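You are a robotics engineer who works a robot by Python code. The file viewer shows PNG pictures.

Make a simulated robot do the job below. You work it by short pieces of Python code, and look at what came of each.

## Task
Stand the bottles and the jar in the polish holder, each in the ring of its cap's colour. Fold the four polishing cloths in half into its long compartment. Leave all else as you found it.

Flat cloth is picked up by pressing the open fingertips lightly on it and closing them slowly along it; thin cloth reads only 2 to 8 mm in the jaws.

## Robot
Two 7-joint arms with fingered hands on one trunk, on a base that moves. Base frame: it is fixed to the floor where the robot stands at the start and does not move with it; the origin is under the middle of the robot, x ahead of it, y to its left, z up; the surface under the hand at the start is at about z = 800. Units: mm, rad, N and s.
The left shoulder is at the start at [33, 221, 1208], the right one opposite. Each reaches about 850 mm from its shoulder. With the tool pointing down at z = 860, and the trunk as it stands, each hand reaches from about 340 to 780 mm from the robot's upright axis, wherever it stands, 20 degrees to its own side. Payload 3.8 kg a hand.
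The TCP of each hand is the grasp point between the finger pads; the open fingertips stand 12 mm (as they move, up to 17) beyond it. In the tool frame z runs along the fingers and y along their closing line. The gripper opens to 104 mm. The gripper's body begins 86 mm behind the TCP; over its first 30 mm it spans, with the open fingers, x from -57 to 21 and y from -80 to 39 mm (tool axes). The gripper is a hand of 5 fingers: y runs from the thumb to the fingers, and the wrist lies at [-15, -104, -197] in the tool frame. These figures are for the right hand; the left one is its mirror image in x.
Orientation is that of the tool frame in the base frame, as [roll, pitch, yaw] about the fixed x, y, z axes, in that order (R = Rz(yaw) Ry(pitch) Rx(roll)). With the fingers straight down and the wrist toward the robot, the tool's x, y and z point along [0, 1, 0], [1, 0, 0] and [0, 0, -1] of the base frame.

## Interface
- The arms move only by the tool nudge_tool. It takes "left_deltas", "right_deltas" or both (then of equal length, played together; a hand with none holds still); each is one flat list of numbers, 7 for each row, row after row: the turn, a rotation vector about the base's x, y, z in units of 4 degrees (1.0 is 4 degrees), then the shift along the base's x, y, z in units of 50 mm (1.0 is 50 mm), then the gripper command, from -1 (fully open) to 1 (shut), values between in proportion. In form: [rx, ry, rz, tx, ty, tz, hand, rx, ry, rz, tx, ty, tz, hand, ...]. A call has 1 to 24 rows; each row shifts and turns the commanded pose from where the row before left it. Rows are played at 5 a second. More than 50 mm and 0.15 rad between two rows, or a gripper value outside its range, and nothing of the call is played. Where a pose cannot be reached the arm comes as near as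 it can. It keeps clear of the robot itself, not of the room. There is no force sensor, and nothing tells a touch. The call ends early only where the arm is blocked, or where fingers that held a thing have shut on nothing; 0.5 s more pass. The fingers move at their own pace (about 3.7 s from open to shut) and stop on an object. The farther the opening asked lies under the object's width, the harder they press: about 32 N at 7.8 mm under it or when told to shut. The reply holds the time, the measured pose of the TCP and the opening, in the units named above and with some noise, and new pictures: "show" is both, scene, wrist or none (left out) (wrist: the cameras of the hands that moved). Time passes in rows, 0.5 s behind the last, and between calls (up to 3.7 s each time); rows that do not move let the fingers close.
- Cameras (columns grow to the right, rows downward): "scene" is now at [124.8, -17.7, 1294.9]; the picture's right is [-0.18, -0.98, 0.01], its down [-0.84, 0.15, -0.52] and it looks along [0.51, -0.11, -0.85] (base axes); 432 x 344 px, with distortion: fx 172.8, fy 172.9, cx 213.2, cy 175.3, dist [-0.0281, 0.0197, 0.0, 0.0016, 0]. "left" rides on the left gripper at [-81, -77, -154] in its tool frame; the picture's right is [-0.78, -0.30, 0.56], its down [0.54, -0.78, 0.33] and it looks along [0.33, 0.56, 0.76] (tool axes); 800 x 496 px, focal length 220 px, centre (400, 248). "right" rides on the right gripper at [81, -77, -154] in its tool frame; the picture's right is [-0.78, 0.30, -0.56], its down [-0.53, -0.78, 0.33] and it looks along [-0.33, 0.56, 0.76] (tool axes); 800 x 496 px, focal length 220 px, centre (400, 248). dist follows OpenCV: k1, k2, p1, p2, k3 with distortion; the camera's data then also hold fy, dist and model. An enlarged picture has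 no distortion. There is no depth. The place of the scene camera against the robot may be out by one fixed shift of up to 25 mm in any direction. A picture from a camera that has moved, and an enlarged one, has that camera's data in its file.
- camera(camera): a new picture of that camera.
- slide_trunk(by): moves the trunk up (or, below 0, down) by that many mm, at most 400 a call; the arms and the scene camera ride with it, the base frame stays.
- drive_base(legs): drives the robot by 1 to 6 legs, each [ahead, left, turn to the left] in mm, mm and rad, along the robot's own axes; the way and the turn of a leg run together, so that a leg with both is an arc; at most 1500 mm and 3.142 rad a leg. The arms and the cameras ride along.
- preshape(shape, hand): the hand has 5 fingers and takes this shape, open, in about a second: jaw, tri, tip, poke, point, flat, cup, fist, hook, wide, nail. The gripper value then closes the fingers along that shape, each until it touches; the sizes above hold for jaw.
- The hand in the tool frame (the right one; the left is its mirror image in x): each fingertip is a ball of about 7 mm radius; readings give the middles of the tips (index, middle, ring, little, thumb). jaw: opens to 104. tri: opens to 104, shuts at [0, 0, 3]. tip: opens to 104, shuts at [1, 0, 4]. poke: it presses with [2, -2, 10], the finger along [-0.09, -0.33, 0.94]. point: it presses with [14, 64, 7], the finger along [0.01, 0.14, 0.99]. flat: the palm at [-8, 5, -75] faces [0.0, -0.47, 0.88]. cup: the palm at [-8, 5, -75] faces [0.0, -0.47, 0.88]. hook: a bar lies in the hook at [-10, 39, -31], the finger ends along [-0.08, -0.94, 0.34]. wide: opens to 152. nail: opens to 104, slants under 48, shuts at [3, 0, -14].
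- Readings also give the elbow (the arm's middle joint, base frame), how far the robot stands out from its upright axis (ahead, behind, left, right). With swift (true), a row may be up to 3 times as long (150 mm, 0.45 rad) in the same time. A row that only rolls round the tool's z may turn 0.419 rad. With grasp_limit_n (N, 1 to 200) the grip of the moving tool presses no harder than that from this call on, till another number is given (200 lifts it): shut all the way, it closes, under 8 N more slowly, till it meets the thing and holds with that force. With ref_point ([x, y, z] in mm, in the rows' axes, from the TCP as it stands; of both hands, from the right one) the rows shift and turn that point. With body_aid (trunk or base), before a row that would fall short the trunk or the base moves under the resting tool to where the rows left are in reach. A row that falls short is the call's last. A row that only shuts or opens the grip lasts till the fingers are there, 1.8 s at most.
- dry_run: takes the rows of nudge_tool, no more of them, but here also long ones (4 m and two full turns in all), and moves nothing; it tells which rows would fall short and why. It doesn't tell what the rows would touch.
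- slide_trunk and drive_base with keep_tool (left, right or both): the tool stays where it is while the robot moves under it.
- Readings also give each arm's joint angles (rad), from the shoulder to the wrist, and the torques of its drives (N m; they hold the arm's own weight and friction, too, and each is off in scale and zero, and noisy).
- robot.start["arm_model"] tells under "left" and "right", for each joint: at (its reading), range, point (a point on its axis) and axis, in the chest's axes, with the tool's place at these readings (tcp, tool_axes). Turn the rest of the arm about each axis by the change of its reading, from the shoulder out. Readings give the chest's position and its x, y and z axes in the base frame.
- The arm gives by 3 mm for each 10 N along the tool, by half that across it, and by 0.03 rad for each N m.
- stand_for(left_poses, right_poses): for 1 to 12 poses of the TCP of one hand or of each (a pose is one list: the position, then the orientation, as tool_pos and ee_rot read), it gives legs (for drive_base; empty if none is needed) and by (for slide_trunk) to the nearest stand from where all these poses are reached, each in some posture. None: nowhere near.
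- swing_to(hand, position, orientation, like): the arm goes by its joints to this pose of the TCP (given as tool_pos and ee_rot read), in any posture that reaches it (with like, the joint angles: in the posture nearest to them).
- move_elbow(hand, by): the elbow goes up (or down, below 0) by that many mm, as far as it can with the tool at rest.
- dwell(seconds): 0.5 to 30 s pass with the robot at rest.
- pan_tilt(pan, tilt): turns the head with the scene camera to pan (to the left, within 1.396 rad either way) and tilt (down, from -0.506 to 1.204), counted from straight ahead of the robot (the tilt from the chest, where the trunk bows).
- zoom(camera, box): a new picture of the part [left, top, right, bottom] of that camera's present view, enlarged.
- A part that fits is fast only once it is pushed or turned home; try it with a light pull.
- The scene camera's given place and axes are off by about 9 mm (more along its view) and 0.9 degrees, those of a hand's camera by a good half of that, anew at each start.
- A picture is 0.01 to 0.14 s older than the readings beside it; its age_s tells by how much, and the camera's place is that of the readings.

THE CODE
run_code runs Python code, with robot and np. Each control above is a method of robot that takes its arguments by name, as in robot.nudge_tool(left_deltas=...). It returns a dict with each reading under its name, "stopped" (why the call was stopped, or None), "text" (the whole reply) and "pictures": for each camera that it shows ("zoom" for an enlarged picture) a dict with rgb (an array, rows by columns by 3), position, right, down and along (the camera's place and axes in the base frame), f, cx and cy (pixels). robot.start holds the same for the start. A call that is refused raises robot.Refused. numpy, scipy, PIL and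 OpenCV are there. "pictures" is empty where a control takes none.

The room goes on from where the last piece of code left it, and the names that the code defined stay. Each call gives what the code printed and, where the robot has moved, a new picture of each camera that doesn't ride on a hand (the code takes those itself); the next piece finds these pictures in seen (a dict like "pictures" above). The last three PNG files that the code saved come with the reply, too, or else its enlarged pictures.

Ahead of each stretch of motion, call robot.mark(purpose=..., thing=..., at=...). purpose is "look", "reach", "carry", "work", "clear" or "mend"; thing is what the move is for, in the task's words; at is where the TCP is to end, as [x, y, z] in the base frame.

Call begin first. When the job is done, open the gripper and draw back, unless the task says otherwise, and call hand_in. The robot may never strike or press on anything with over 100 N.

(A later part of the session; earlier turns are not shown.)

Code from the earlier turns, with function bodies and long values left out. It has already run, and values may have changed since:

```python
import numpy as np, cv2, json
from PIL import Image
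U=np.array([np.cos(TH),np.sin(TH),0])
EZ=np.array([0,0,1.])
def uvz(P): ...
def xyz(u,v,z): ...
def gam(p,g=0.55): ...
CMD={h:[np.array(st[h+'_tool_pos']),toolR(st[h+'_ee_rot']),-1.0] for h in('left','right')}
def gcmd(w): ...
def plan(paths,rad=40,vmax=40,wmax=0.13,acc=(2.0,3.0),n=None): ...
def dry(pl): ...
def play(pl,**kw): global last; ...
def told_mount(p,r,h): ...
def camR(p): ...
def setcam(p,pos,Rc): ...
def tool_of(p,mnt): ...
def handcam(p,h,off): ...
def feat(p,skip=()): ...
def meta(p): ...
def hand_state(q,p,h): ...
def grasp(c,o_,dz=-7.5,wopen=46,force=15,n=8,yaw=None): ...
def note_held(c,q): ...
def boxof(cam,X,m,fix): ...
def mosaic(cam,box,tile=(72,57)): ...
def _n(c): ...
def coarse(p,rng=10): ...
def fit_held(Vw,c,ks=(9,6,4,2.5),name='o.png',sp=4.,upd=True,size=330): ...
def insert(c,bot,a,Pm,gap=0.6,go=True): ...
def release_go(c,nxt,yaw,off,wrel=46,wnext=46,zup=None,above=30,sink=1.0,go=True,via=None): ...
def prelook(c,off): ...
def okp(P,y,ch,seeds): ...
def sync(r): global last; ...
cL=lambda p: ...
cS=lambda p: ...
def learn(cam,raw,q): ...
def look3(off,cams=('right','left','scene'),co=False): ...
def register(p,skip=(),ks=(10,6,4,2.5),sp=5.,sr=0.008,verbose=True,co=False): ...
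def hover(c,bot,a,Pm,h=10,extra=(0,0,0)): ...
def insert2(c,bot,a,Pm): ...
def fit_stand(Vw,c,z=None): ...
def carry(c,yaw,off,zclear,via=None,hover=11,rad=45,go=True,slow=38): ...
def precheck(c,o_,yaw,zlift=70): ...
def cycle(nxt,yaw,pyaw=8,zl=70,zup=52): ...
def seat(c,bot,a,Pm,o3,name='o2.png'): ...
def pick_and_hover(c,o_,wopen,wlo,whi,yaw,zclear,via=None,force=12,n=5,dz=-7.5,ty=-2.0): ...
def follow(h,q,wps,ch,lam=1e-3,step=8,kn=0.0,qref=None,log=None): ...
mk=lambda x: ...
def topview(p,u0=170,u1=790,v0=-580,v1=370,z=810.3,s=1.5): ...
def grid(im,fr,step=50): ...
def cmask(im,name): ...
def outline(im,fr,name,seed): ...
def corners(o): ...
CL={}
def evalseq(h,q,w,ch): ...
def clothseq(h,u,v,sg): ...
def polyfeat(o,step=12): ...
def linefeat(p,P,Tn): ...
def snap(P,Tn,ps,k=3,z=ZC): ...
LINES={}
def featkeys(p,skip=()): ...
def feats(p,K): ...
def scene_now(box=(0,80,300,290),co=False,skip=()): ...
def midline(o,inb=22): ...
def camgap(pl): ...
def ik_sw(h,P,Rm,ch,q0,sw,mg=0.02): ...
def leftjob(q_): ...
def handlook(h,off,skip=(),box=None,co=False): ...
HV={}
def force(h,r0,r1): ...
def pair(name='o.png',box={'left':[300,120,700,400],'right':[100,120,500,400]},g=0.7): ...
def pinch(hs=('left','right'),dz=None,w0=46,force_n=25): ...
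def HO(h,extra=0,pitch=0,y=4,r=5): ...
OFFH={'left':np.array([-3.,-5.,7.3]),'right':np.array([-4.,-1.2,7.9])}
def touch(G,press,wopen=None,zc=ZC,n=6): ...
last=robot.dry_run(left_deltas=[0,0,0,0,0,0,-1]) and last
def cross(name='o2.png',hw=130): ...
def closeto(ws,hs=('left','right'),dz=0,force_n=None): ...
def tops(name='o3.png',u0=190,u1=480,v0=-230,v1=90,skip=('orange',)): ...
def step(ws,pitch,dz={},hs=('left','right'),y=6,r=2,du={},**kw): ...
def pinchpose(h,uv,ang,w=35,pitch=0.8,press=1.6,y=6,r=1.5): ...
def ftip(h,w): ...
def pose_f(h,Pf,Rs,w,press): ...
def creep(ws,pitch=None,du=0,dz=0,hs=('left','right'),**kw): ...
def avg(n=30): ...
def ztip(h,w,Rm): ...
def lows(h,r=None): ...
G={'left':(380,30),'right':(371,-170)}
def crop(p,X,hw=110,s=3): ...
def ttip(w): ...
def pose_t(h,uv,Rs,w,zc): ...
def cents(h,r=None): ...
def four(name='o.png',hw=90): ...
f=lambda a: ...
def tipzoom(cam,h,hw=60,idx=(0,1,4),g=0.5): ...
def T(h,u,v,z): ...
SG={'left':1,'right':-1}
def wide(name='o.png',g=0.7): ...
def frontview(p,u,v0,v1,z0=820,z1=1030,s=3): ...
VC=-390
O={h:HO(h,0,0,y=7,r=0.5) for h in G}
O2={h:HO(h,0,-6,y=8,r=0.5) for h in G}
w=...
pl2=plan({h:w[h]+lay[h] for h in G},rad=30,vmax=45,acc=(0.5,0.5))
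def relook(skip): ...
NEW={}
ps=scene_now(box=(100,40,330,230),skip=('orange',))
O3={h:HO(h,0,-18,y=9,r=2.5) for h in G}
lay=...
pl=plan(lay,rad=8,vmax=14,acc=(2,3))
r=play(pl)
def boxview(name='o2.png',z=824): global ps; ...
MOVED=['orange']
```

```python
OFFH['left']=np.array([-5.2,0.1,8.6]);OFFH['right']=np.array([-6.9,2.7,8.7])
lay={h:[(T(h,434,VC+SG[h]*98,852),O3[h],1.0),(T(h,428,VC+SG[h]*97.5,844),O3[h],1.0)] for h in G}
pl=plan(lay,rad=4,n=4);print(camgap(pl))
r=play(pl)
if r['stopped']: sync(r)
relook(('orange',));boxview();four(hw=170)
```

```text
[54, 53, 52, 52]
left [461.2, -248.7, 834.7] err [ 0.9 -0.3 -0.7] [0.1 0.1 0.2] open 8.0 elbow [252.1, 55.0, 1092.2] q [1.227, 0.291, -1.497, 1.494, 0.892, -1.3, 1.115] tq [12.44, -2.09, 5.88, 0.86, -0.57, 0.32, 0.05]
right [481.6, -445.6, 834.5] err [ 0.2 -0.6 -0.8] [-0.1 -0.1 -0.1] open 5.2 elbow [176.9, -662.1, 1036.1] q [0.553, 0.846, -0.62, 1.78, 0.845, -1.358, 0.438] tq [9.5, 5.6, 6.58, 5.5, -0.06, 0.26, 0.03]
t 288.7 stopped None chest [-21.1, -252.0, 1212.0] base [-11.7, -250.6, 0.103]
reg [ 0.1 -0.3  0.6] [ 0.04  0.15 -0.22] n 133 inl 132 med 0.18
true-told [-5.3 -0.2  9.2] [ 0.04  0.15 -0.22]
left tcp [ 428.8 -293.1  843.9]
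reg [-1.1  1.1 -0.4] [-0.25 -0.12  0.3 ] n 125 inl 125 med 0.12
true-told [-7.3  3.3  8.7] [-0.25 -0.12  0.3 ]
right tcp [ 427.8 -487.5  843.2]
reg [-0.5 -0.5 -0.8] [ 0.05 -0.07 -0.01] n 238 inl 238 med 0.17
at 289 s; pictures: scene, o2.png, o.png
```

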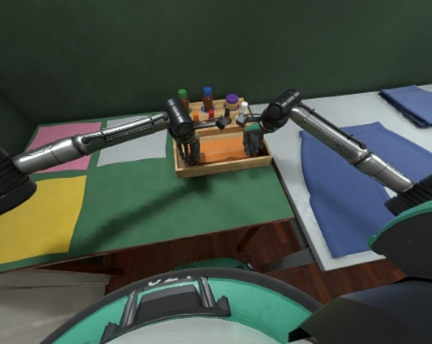

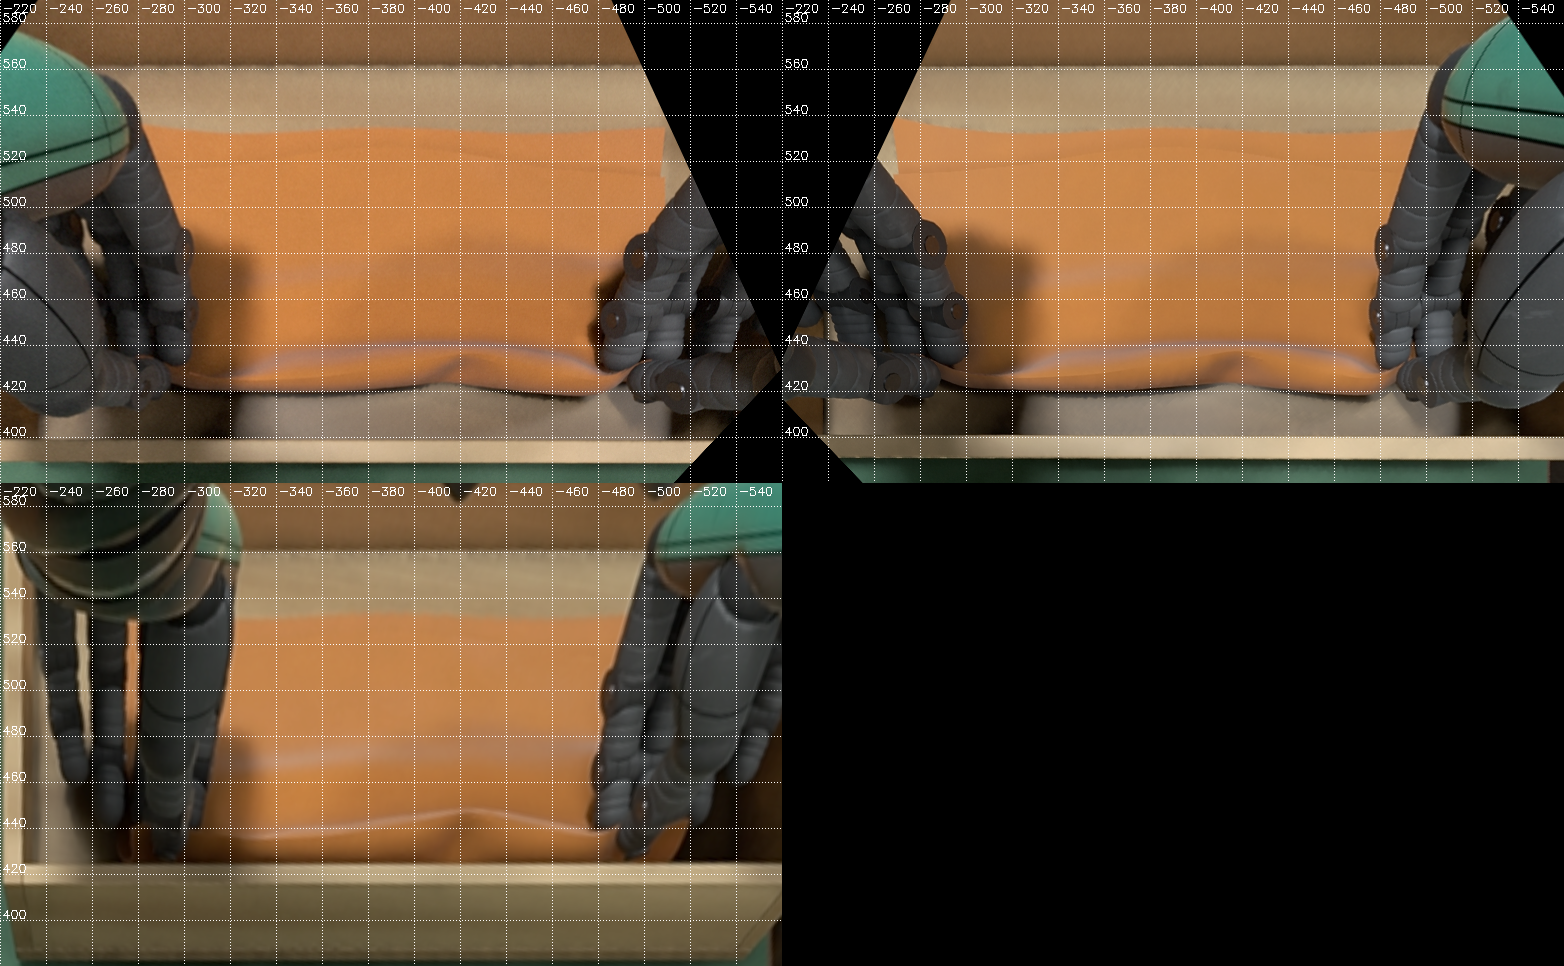

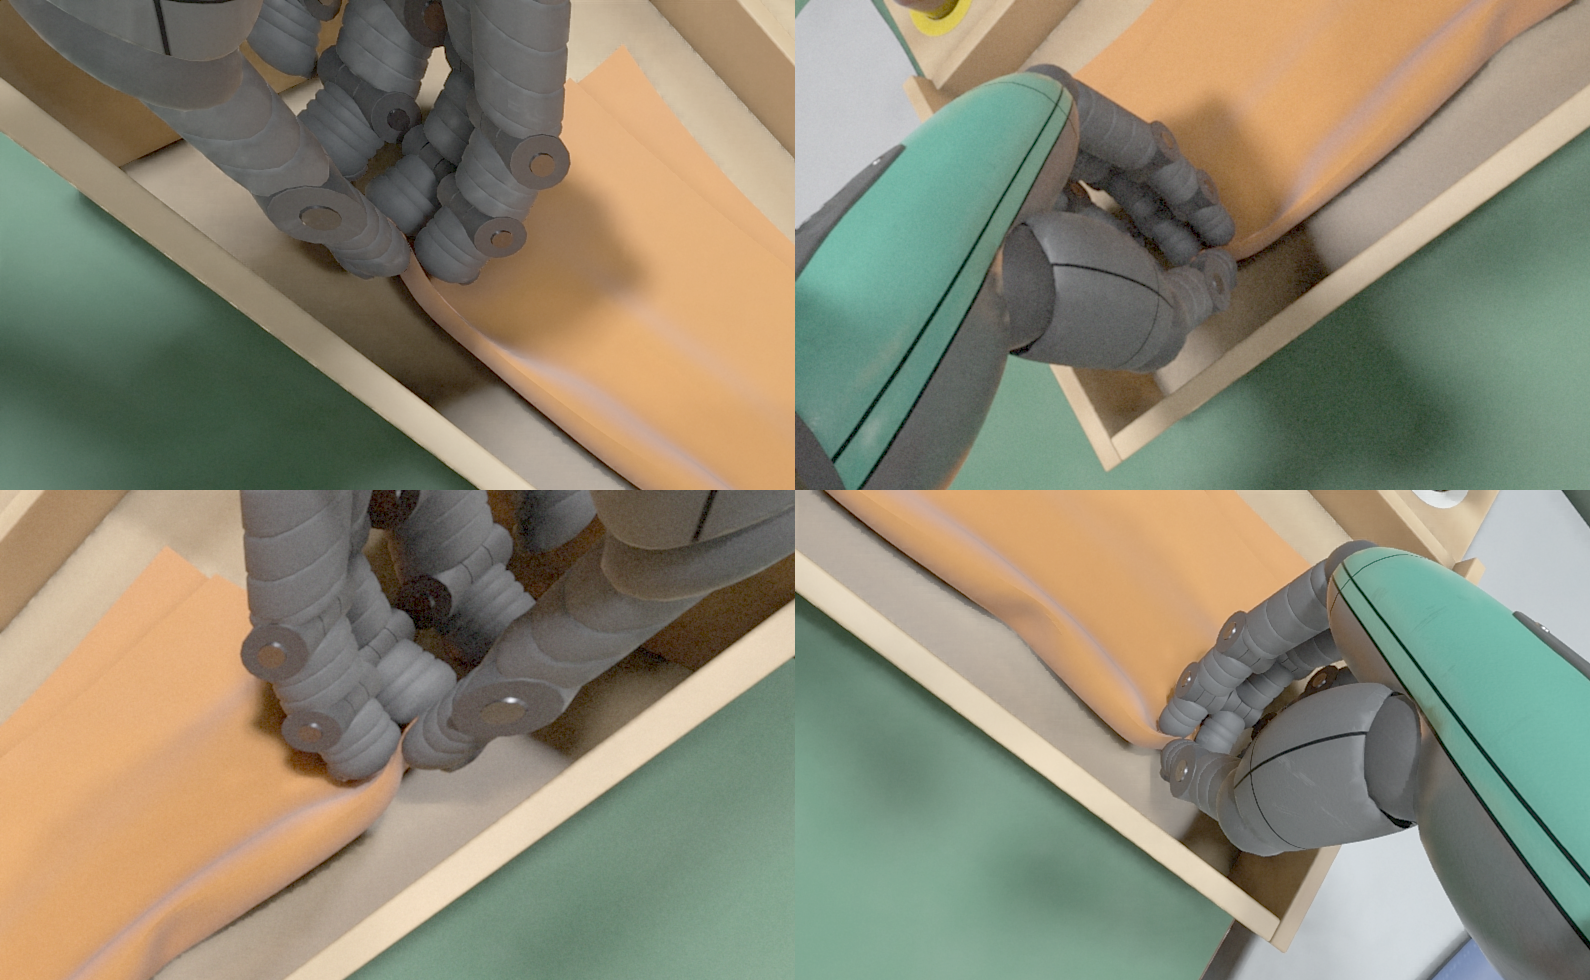

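```python
g=gcmd(26)
seq={}
for h in G:
    P0,R0,_=CMD[h]
    seq[h]=[(P0+U*du+EZ*dz,R0,g) for du,dz in((2,0),(5,0),(8,1),(11,5),(16,14),(22,26),(27,36),(29,40))]
robot.mark(purpose='clear',thing='orange polishing cloth',at=[float(x) for x in seq['right'][-1][0]])
r=play(seq)
if r['stopped']: sync(r)
relook(('orange',));boxview();four(hw=200)
```

```text
left [490.1, -245.4, 874.0] err [ 1.   0.1 -1.4] [0.1 0.1 0.2] open 24.6 elbow [260.8, 47.1, 1110.1] q [1.286, 0.262, -1.435, 1.419, 0.958, -1.344, 1.03] tq [13.32, -1.72, 5.82, 0.53, -0.59, 0.3, 0.1]
right [510.8, -442.3, 875.1] err [ 0.5 -0.2 -0.2] [ 0.1 -0.1 -0.1] open 24.2 elbow [203.0, -647.9, 1044.1] q [0.682, 0.792, -0.613, 1.709, 0.878, -1.454, 0.396] tq [10.35, 4.94, 6.55, 5.5, -0.03, 0.21, 0.0]
t 290.6 stopped None chest [-21.1, -251.9, 1212.0] base [-11.7, -250.6, 0.103]
reg [0.2 0.6 0.2] [-0.2   0.18 -0.2 ] n 220 inl 219 med 0.36
true-told [-5.3  0.1  8.5] [-0.2   0.18 -0.2 ]
left tcp [ 457.9 -292.5  882.5]
reg [-0.7  0.7 -0.5] [-0.32 -0.02  0.42] n 216 inl 214 med 0.19
true-told [-7.   2.8  8.5] [-0.32 -0.02  0.42]
right tcp [ 457.4 -487.6  883.6]
reg [0.1 0.5 0.4] [-0.04  0.03 -0.01] n 279 inl 275 med 0.21
at 291 s; pictures: scene, o2.png, o.png
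```

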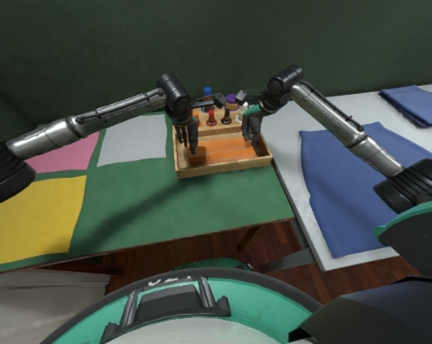

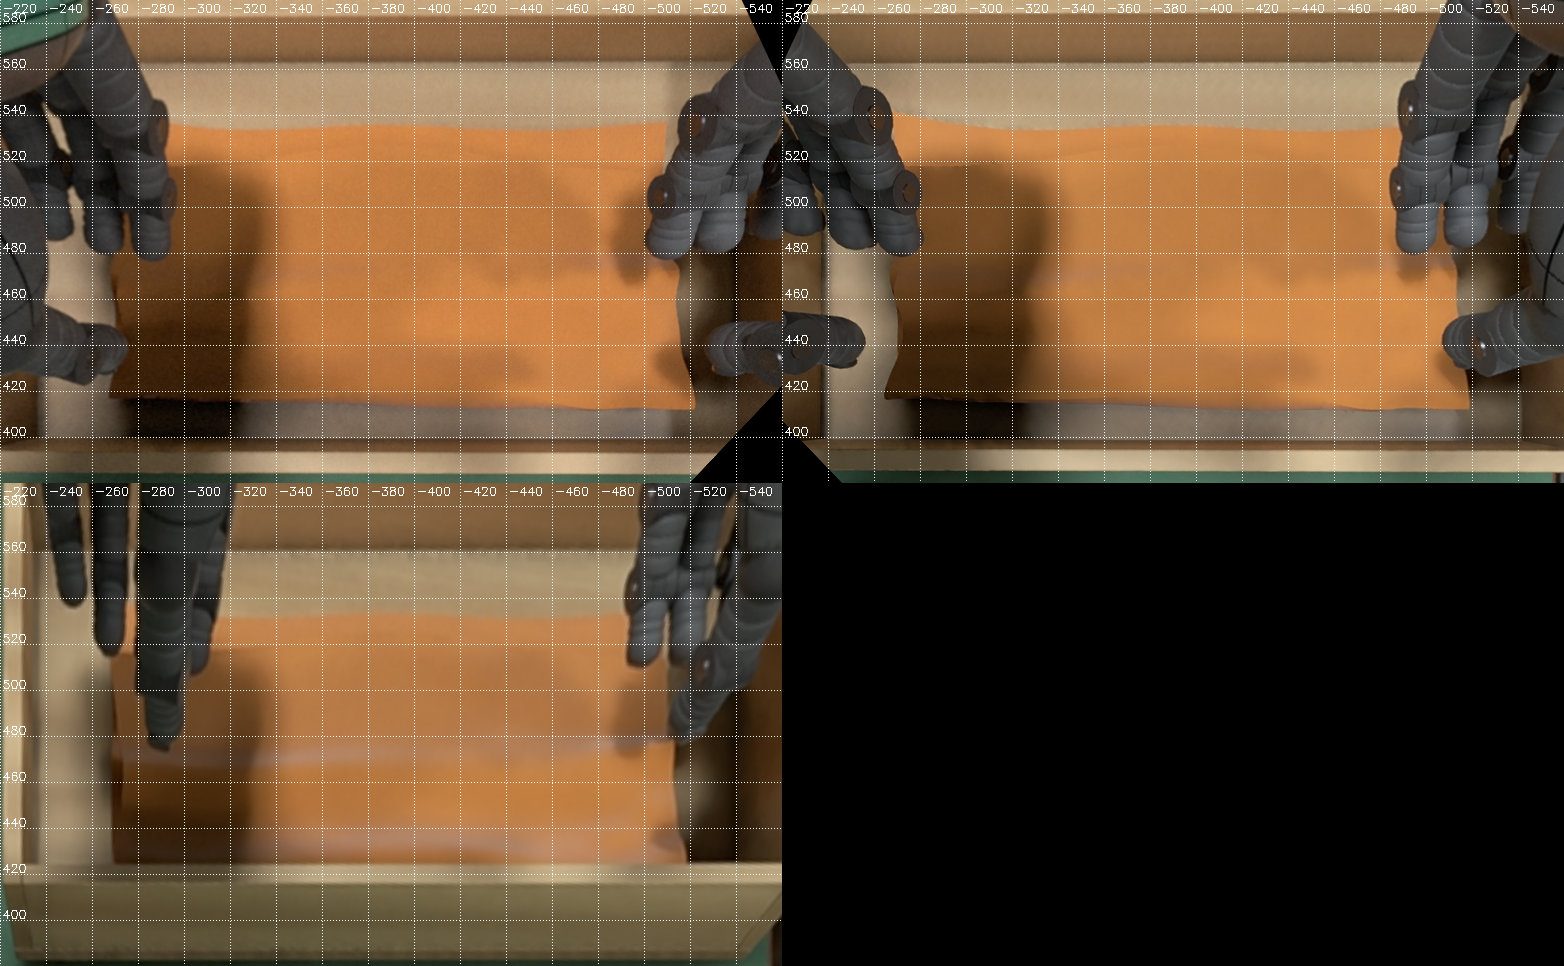

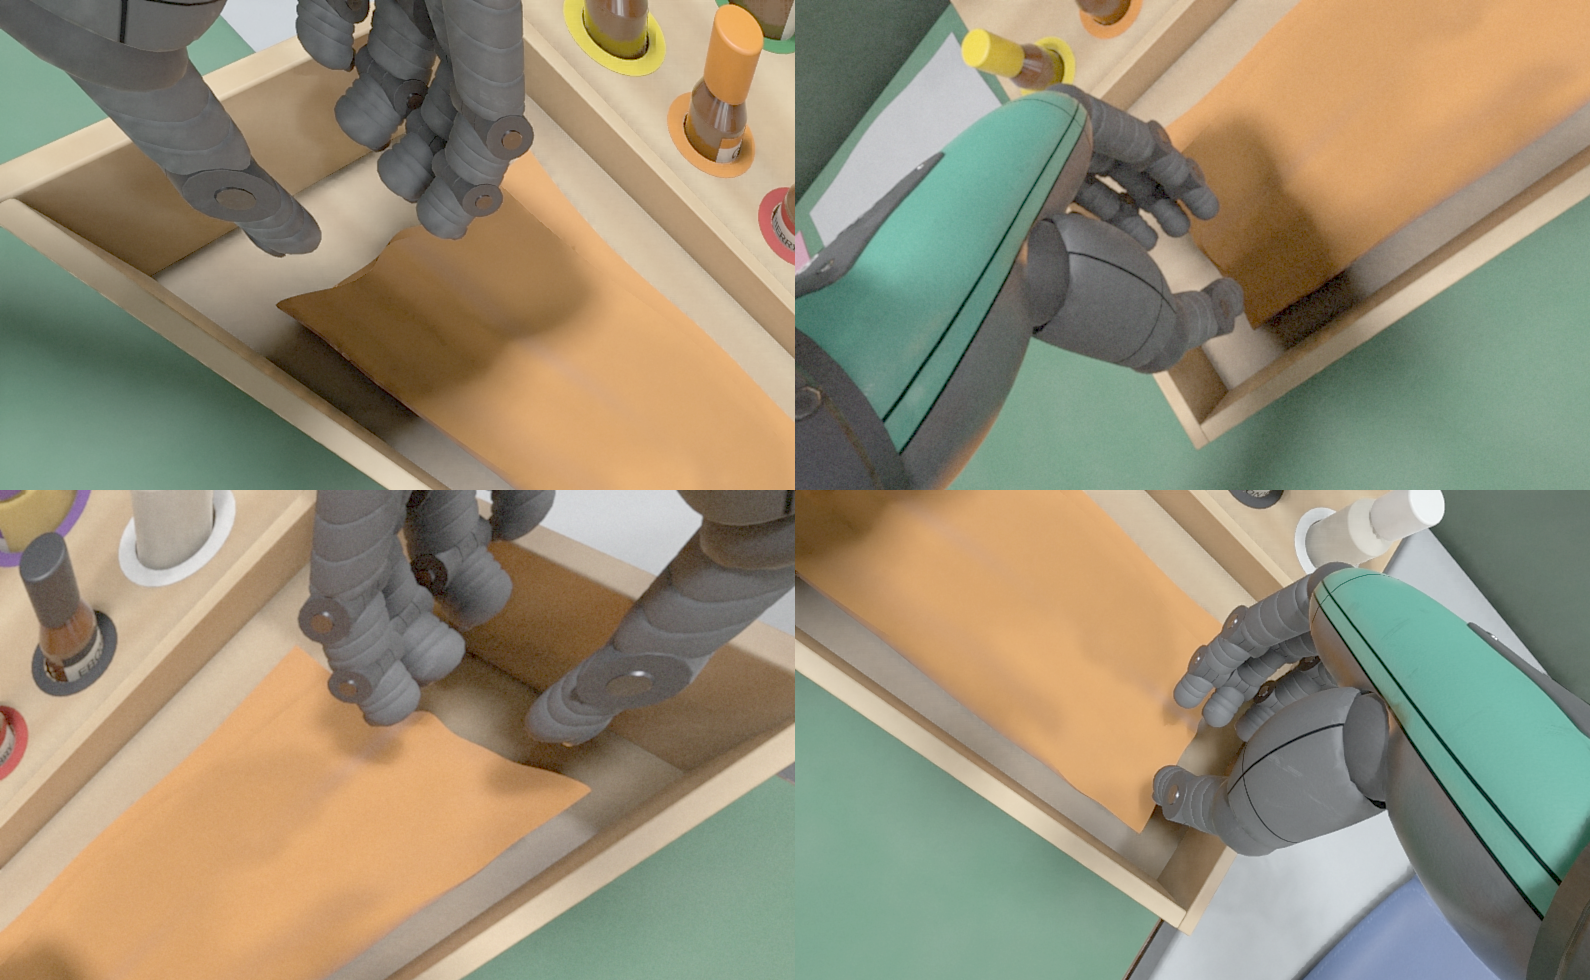

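```python
OFFH['left']=np.array([-5.3,0.0,8.8]);OFFH['right']=np.array([-7.1,3.0,8.6])
ZB={'left':817.0,'right':813.6}
O4={h:HO(h,0,-18,y=9,r={'left':1.5,'right':2.5}[h]) for h in G}
PP={}
for h in G:
    P=T(h,468,VC+SG[h]*97.5,0);P[2]=ZB[h]-ztip(h,25,O4[h]).min()-0.8;PP[h]=P
pl=plan({h:[(PP[h]+[0,0,10],O4[h],gcmd(26)),(PP[h],O4[h],gcmd(26))] for h in G},rad=6,n=7);print(camgap(pl))
robot.mark(purpose='work',thing='orange polishing cloth',at=[float(x) for x in PP['right']])
r_free=last;r=play(pl)
for h in G: print(h,cents(h),force(h,r_free,r).round(1))
four(hw=130)
```

```text
[52, 51, 51, 50, 50, 50, 50]
left [501.4, -244.5, 832.7] err [ 1.2 -0.2 -0.7] [ 0.2  0.1 -0.1] open 24.6 elbow [261.0, 31.9, 1097.9] q [1.257, 0.213, -1.487, 1.295, 0.935, -1.257, 0.991] tq [13.56, -2.15, 5.5, 1.03, -0.63, 0.34, 0.13]
right [521.4, -442.0, 829.8] err [-0.  -0.7 -0.2] [ 0.1 -0.1 -0.1] open 24.2 elbow [203.1, -635.9, 1030.9] q [0.66, 0.744, -0.648, 1.597, 0.829, -1.356, 0.354] tq [10.3, 5.78, 6.5, 6.27, -0.12, 0.27, 0.03]
t 293.2 stopped None chest [-20.9, -252.0, 1211.4] base [-11.7, -250.6, 0.103]
left [822.4 821.9 826.1 836.2 836.4] [ 0.   0.4 -0.1]
right [819.5 819.4 823.  832.7 833.8] [-0.1  0.2 -0.6]
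at 293 s; pictures: scene, o.png
```

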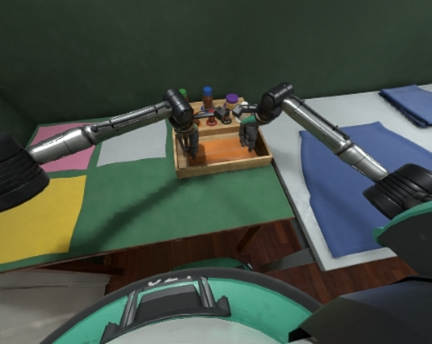

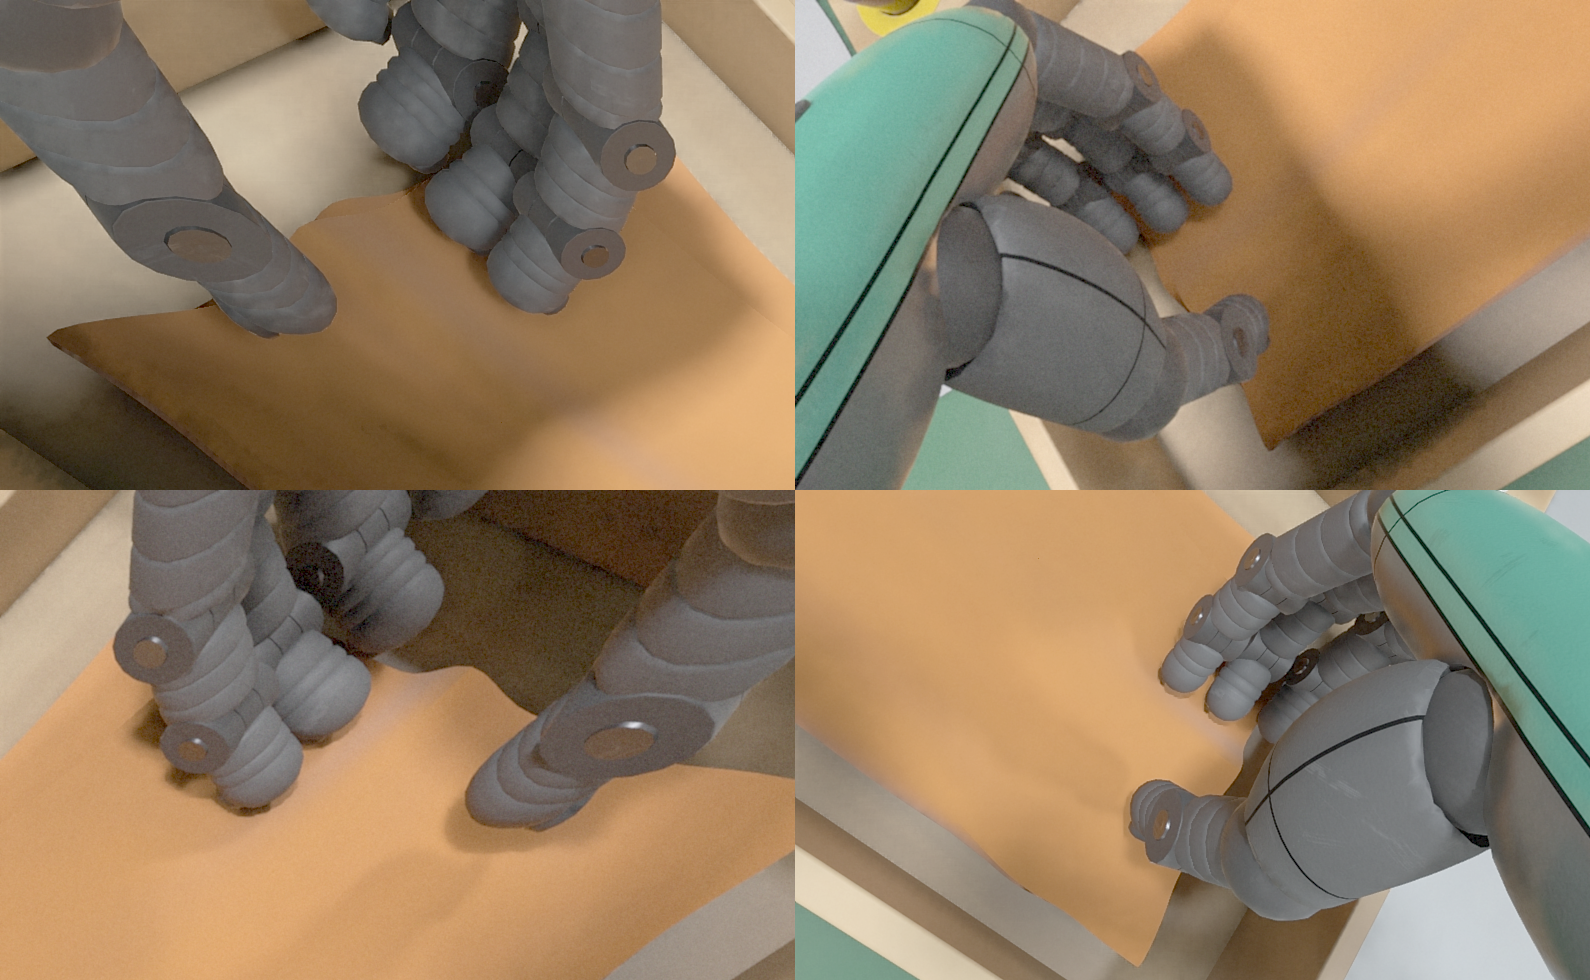

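```python
dz={'left':-0.8,'right':-0.8}
r=play({h:[(CMD[h][0]+U*14*t+[0,0,dz[h]],CMD[h][1],CMD[h][2]) for t in(0.05,0.3,0.6,0.88,1)] for h in G})
for h in G: print(h,cents(h),force(h,r_free,r).round(1))
relook(('orange',));boxview();four(hw=200)
```

```text
left [514.6, -243.1, 832.6] err [ 0.5 -0.2  0. ] [ 0.2  0.2 -0.1] open 24.6 elbow [263.2, 24.0, 1099.8] q [1.26, 0.183, -1.477, 1.222, 0.948, -1.241, 0.948] tq [13.74, -1.54, 5.22, 1.32, -0.73, 0.33, 0.12]
right [535.7, -439.9, 829.3] err [0.3 0.  0.1] [-0.   0.  -0.1] open 24.2 elbow [213.1, -626.1, 1030.8] q [0.698, 0.705, -0.656, 1.527, 0.826, -1.353, 0.326] tq [10.57, 4.68, 6.22, 5.91, -0.12, 0.28, 0.03]
t 294.5 stopped None chest [-20.9, -251.9, 1211.4] base [-11.7, -250.6, 0.103]
left [822.2 821.7 825.9 836.  836.3] [-0.2  0.  -0. ]
right [819.  818.8 822.5 832.2 833.4] [-0.4 -0.3  0.2]
reg [-0.5  0.6  0. ] [-0.15  0.05 -0.32] n 164 inl 164 med 0.26
true-told [-5.6  0.   8.6] [-0.15  0.05 -0.32]
left tcp [ 482.2 -292.7  841.2]
reg [-0.9  0.6 -0.1] [-0.33 -0.09  0.41] n 149 inl 149 med 0.15
true-told [-7.3  2.9  8.9] [-0.33 -0.09  0.41]
right tcp [ 482.2 -487.6  838.2]
reg [-0.2 -0.6 -0.9] [ 0.04 -0.07  0.03] n 250 inl 244 med 0.24
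at 295 s; pictures: scene, o2.png, o.png
```

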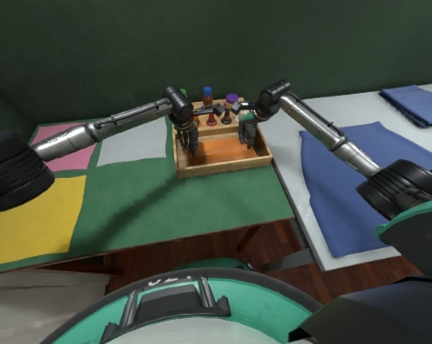

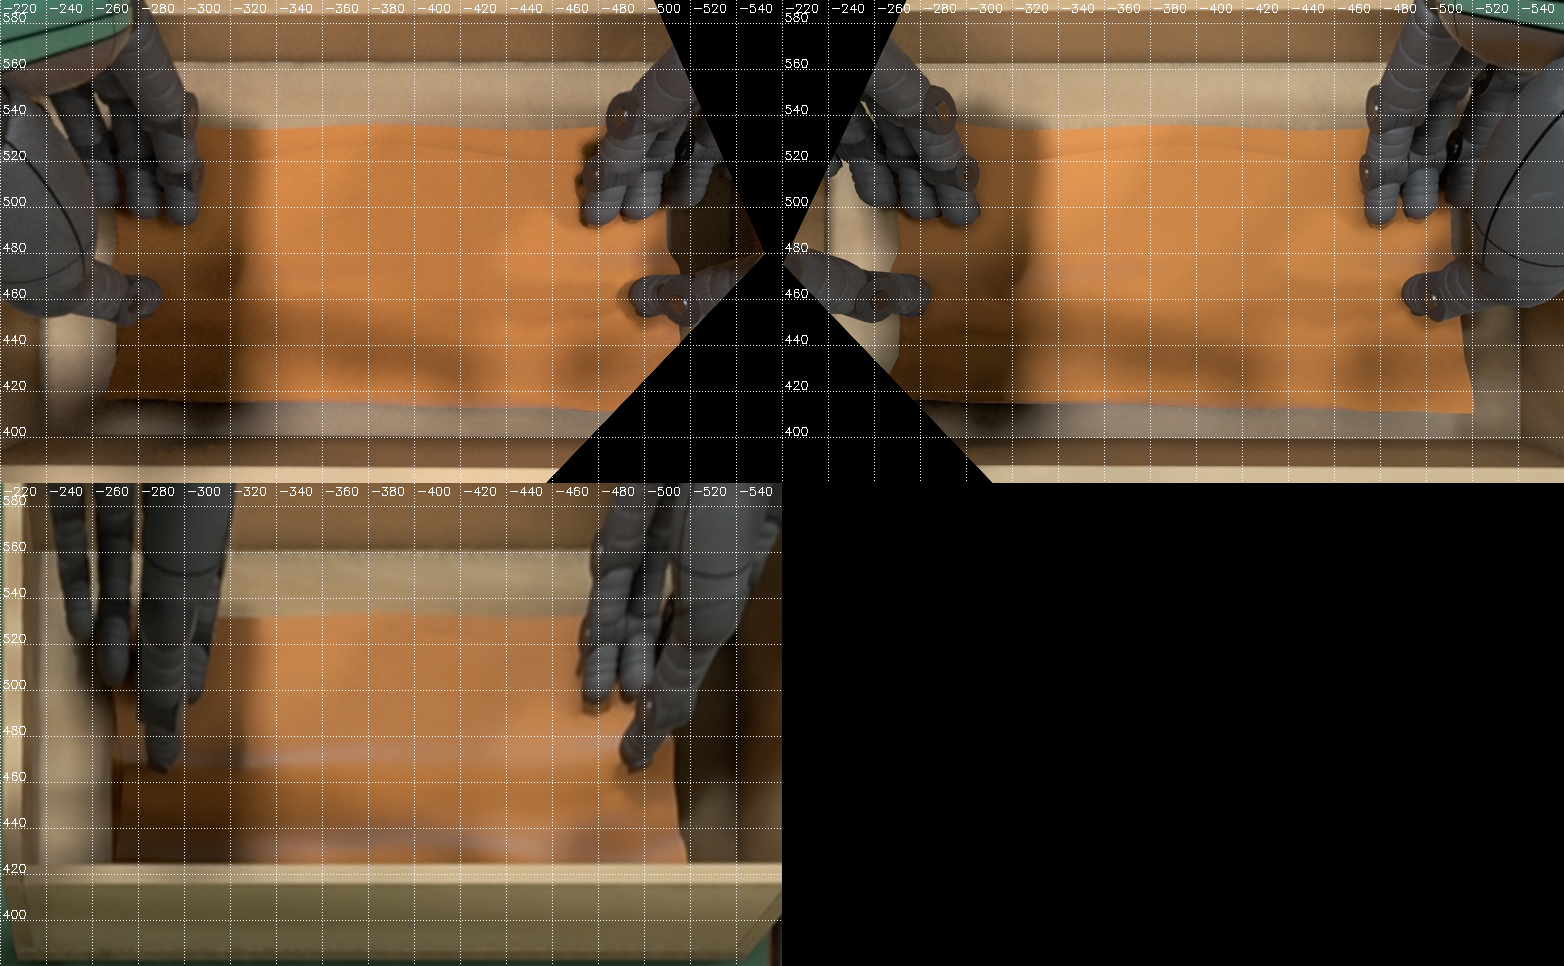

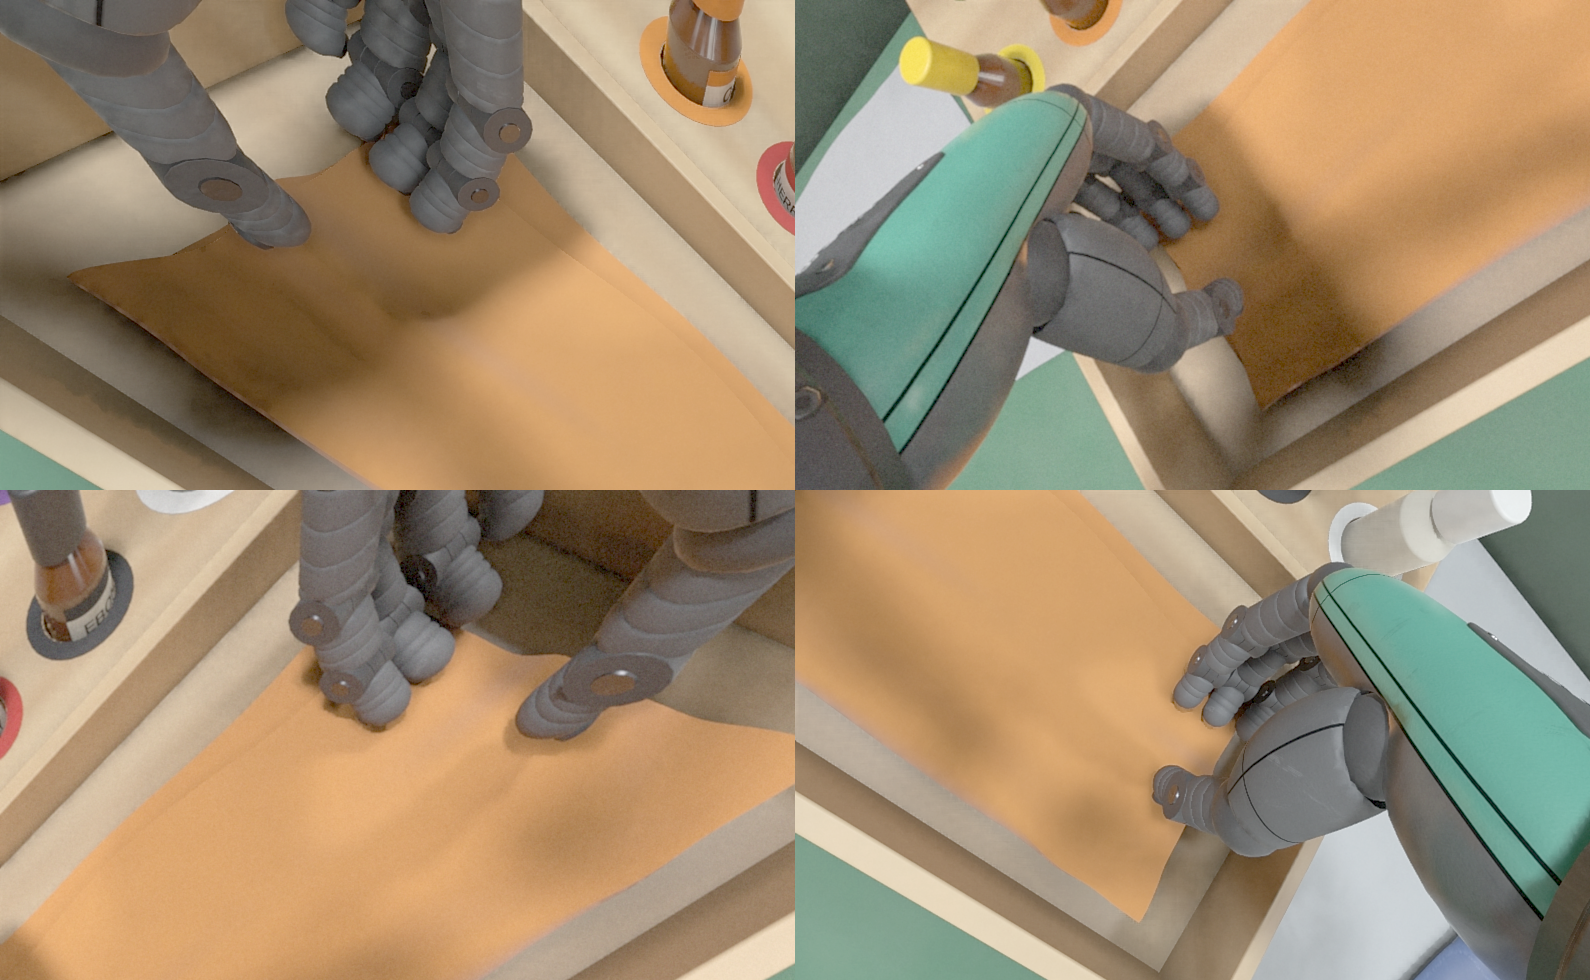

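```python
r_free=last
r=play({h:[(CMD[h][0]+[0,0,dz],CMD[h][1],CMD[h][2]) for dz in(-1.4,-2.4)] for h in G})
for h in G: print(h,cents(h),force(h,r_free,r).round(1))
```

```text
left [515.1, -243.4, 830.0] err [ 1.  -0.5 -0.2] [ 0.2  0.1 -0.1] open 24.4 elbow [263.1, 22.9, 1099.0] q [1.257, 0.178, -1.478, 1.213, 0.944, -1.236, 0.946] tq [13.47, -1.65, 4.87, 1.44, -0.6, 0.41, 0.16]
right [535.5, -439.7, 827.2] err [0.1 0.2 0.4] [ 0.1 -0.2 -0.1] open 24.4 elbow [213.1, -626.1, 1030.8] q [0.695, 0.705, -0.658, 1.525, 0.822, -1.346, 0.326] tq [9.47, 5.17, 5.81, 5.91, 0.03, 0.13, 0.06]
t 295.4 stopped None chest [-21.1, -251.9, 1211.4] base [-11.7, -250.6, 0.103]
left [819.7 819.2 823.4 833.5 833.7] [0.1 0.6 0.8]
right [816.9 816.8 820.4 830.1 831.2] [ 0.9 -0.1  0.9]
at 295 s; pictures: scene
```

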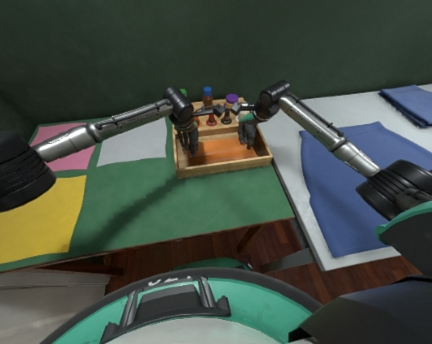

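```python
dz={'left':-1.6,'right':-0.7}
r=play({h:[(CMD[h][0]+U*11*t+[0,0,dz[h]],CMD[h][1],CMD[h][2]) for t in(0,0.2,0.55,0.88,1)] for h in G})
for h in G: print(h,cents(h),force(h,r_free,r).round(1))
relook(('orange',));boxview();four(hw=200)
```

```text
left [525.6, -242.1, 829.4] err [ 0.6 -0.3  0.8] [ 0.2  0.1 -0.1] open 24.2 elbow [264.8, 16.1, 1099.0] q [1.26, 0.154, -1.47, 1.15, 0.955, -1.222, 0.908] tq [13.47, -1.03, 4.45, 0.57, -0.75, 0.39, 0.2]
right [546.2, -439.3, 827.2] err [-0.1 -0.5  1.1] [ 0.1 -0.1 -0.1] open 25.6 elbow [219.9, -619.1, 1031.8] q [0.726, 0.677, -0.663, 1.468, 0.82, -1.342, 0.3] tq [10.66, 4.36, 5.57, 5.42, -0.13, 0.34, 0.06]
t 296.7 stopped None chest [-21.5, -252.0, 1211.5] base [-11.7, -250.6, 0.103]
left [819.1 818.6 822.8 832.9 833.1] [-1.   0.1  2.2]
right [816.9 816.8 820.4 830.1 831.2] [-0.6 -0.4  1.4]
reg [-0.3  0.9  0.1] [-0.21  0.06 -0.32] n 166 inl 165 med 0.27
true-told [-5.4  0.2  8.6] [-0.21  0.06 -0.32]
left tcp [ 493.5 -292.7  838. ]
reg [-1.   0.6 -0.2] [-0.36 -0.11  0.42] n 150 inl 150 med 0.13
true-told [-7.3  2.9  8.9] [-0.36 -0.11  0.42]
right tcp [ 492.7 -488.   836.1]
reg [0.3 0.2 0.5] [-0.02  0.04 -0.01] n 247 inl 242 med 0.23
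at 297 s; pictures: scene, o2.png, o.png
```

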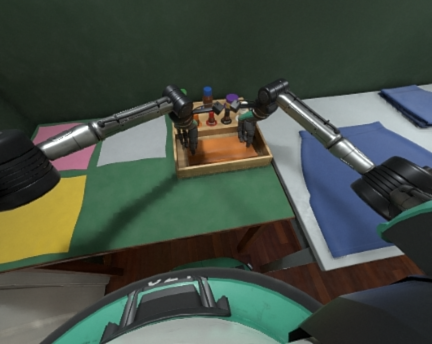

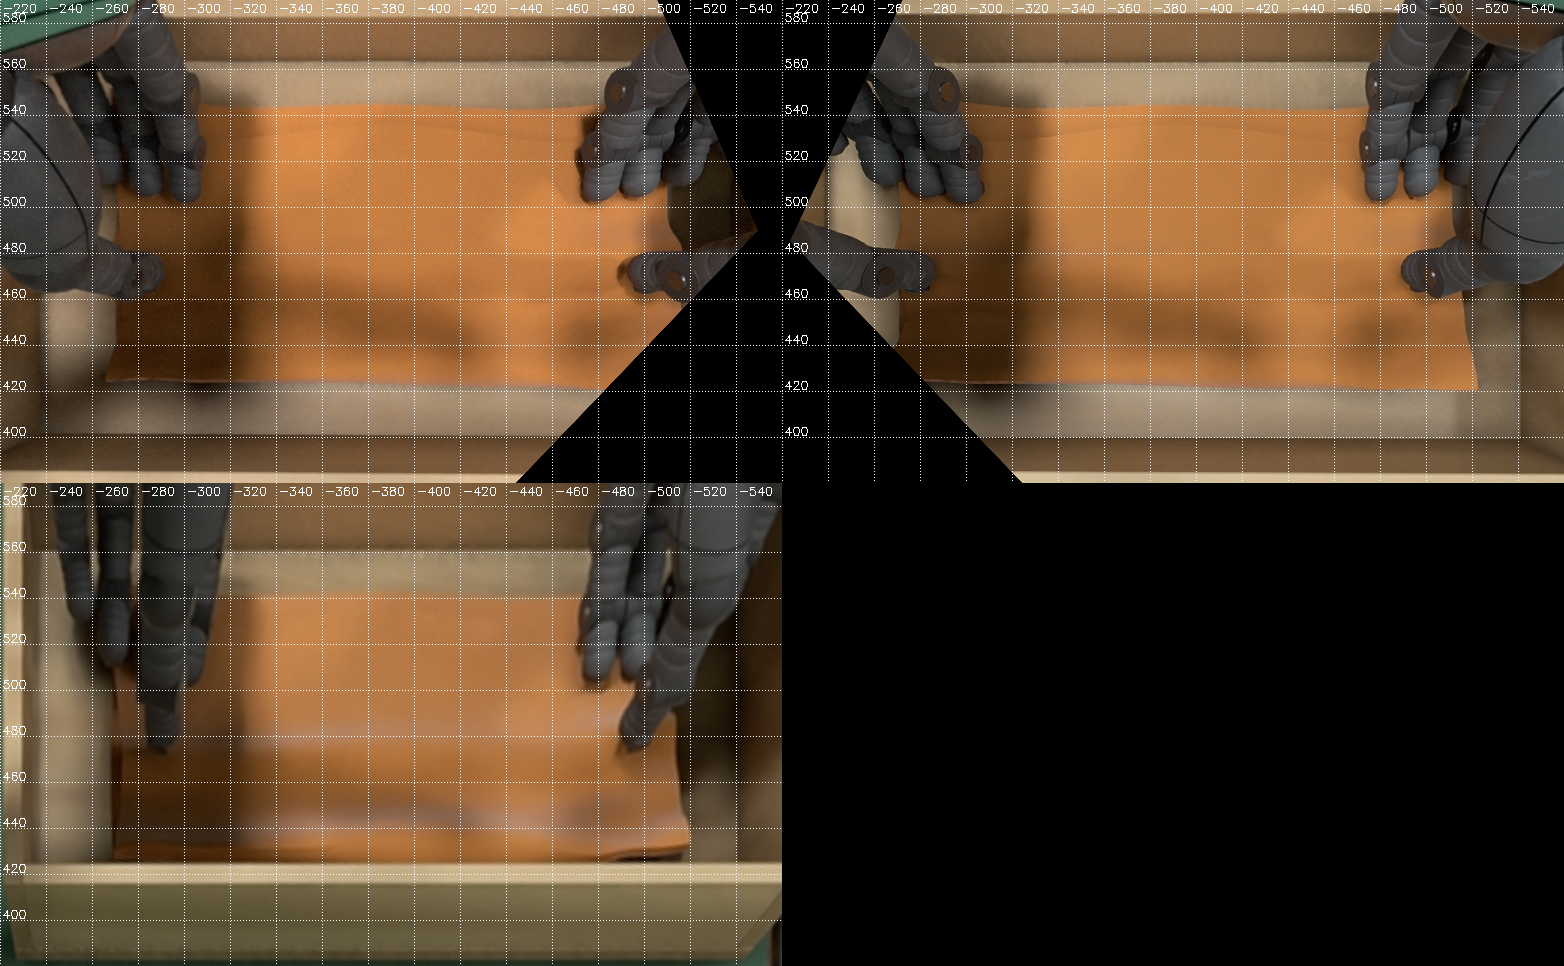

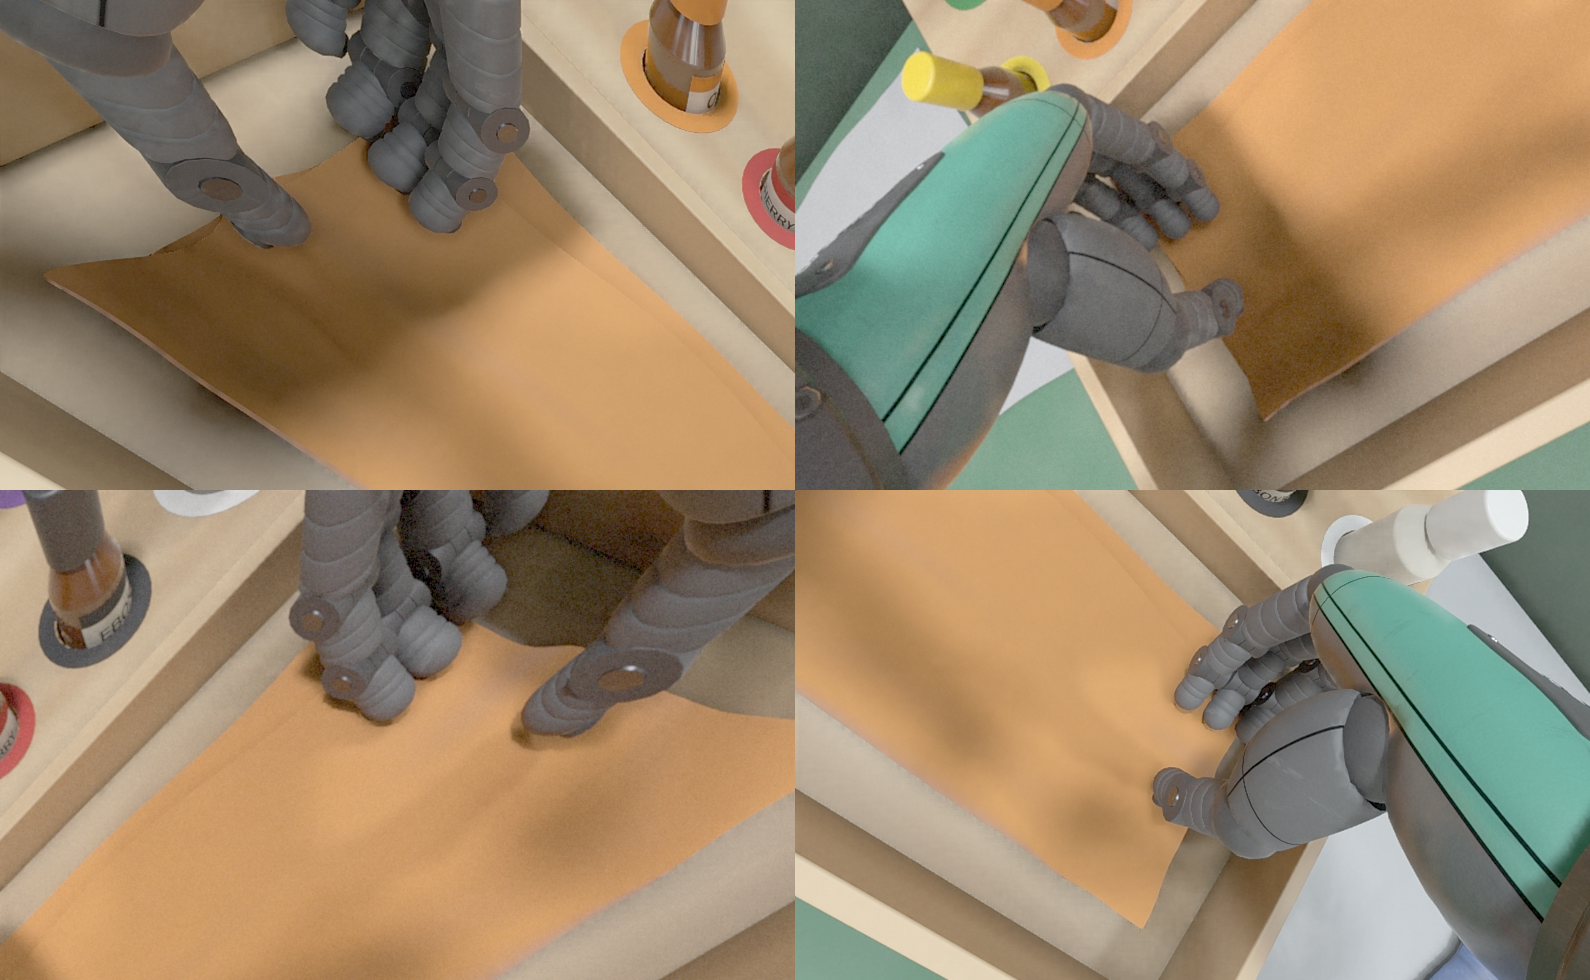

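```python
print([k for k in LINES])
for n in('grey','yellow','pink'): print(n,midline(CL[n],inb=21),corners(CL[n]))
REF={'left':dict(off=np.array([-2.8,-5.0,7.55]),rot=np.array([0.08,0.26,-0.17]),z=814.3,p=0.7,r=-1.3),
     'right':dict(off=np.array([-3.3,-1.9,7.1]),rot=np.array([0.16,-0.46,0.29]),z=811.0,p=0.4,r=0.5)}
```

```text
['orange', 'grey', 'yellow', 'pink', 'near', 'far', 'lft']
grey ({'left': array([619.30193948,  31.21959079]), 'right': array([ 622.34700011, -123.35443733])}, np.float64(0.3126614503886522)) {'FL': array([740.        ,  52.66666667]), 'FR': array([ 741.33333333, -191.33333333]), 'NR': array([ 493.33333333, -189.33333333]), 'NL': array([492.        ,  55.33333333])}
yellow ({'left': array([334.79488063, 303.54486986]), 'right': array([337.9155116 ,  97.90674728])}, np.float64(0.865667056417346)) {'FL': array([454.66666667, 326.        ]), 'FR': array([458.,  84.]), 'NR': array([212.66666667,  82.66666667]), 'NL': array([208.66666667, 326.        ])}
pink ({'left': array([621.04966842, 303.37871387]), 'right': array([613.57295662,  98.30169447])}, np.float64(-2.1240073238302686)) {'FL': array([743.33333333, 321.33333333]), 'FR': array([733.33333333,  78.66666667]), 'NR': array([488.        ,  89.33333333]), 'NL': array([496., 332.])}
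at 297 s; pictures: none, as the robot has not moved
```

```python
def OP(h,a=0,dp=0): return HO(h,a,REF[h]['p']+dp,y=7,r=REF[h]['r'])
g=gcmd(36);w={}
Gv={'left':33,'right':-168}
for h in G:
    P0,R0,g0=CMD[h];Pe=xyz(603,Gv[h],0)-REF[h]['off'];Pe[2]=REF[h]['z']+14
    Rm=HO(h,0,-8,y=8,r=1.5)
    w[h]=[(P0+[0,0,70]-U*5,Rm,g0),(T(h,515,Gv[h]-8,912),OP(h,0,-2),g),(Pe+[0,0,32],OP(h),g),(Pe,OP(h),g)]
pl=plan(w,rad=35,vmax=38);print(len(pl['left']),camgap(pl),dry(pl))
for s in pl['right']: print(uvz(s[0]+OFFH['right']).round(0),end=' ')
```

```text
16 [51, 53, 54, 54, 54, 53, 53, 53, 53, 52, 52, 52, 53, 53, 53, 53] every row is in reach
left fingertips at the last pose, as now bent (base frame): [[620.0, 91.0, 824.0], [621.0, 108.0, 824.0], [621.0, 125.0, 828.0], [623.0, 139.0, 841.0], [579.0, 98.0, 824.0]]
right fingertips at the last pose, as now bent (base frame): [[638.0, -95.0, 821.0], [642.0, -112.0, 821.0], [646.0, -128.0, 825.0], [652.0, -142.0, 837.0], [600.0, -110.0, 822.0]]
[ 492. -488.  846.] [ 490. -487.  875.] [ 490. -469.  903.] [ 493. -434.  906.] [ 496. -400.  907.] [ 499. -365.  908.] [ 502. -330.  908.] [ 505. -296.  909.] [ 508. -261.  910.] [ 511. -227.  911.] [ 516. -193.  910.] [ 541. -172.  898.] [ 571. -167.  881.] [ 593. -164.  860.] [ 599. -163.  841.] [ 600. -163.  834.]
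at 297 s; pictures: scene
```

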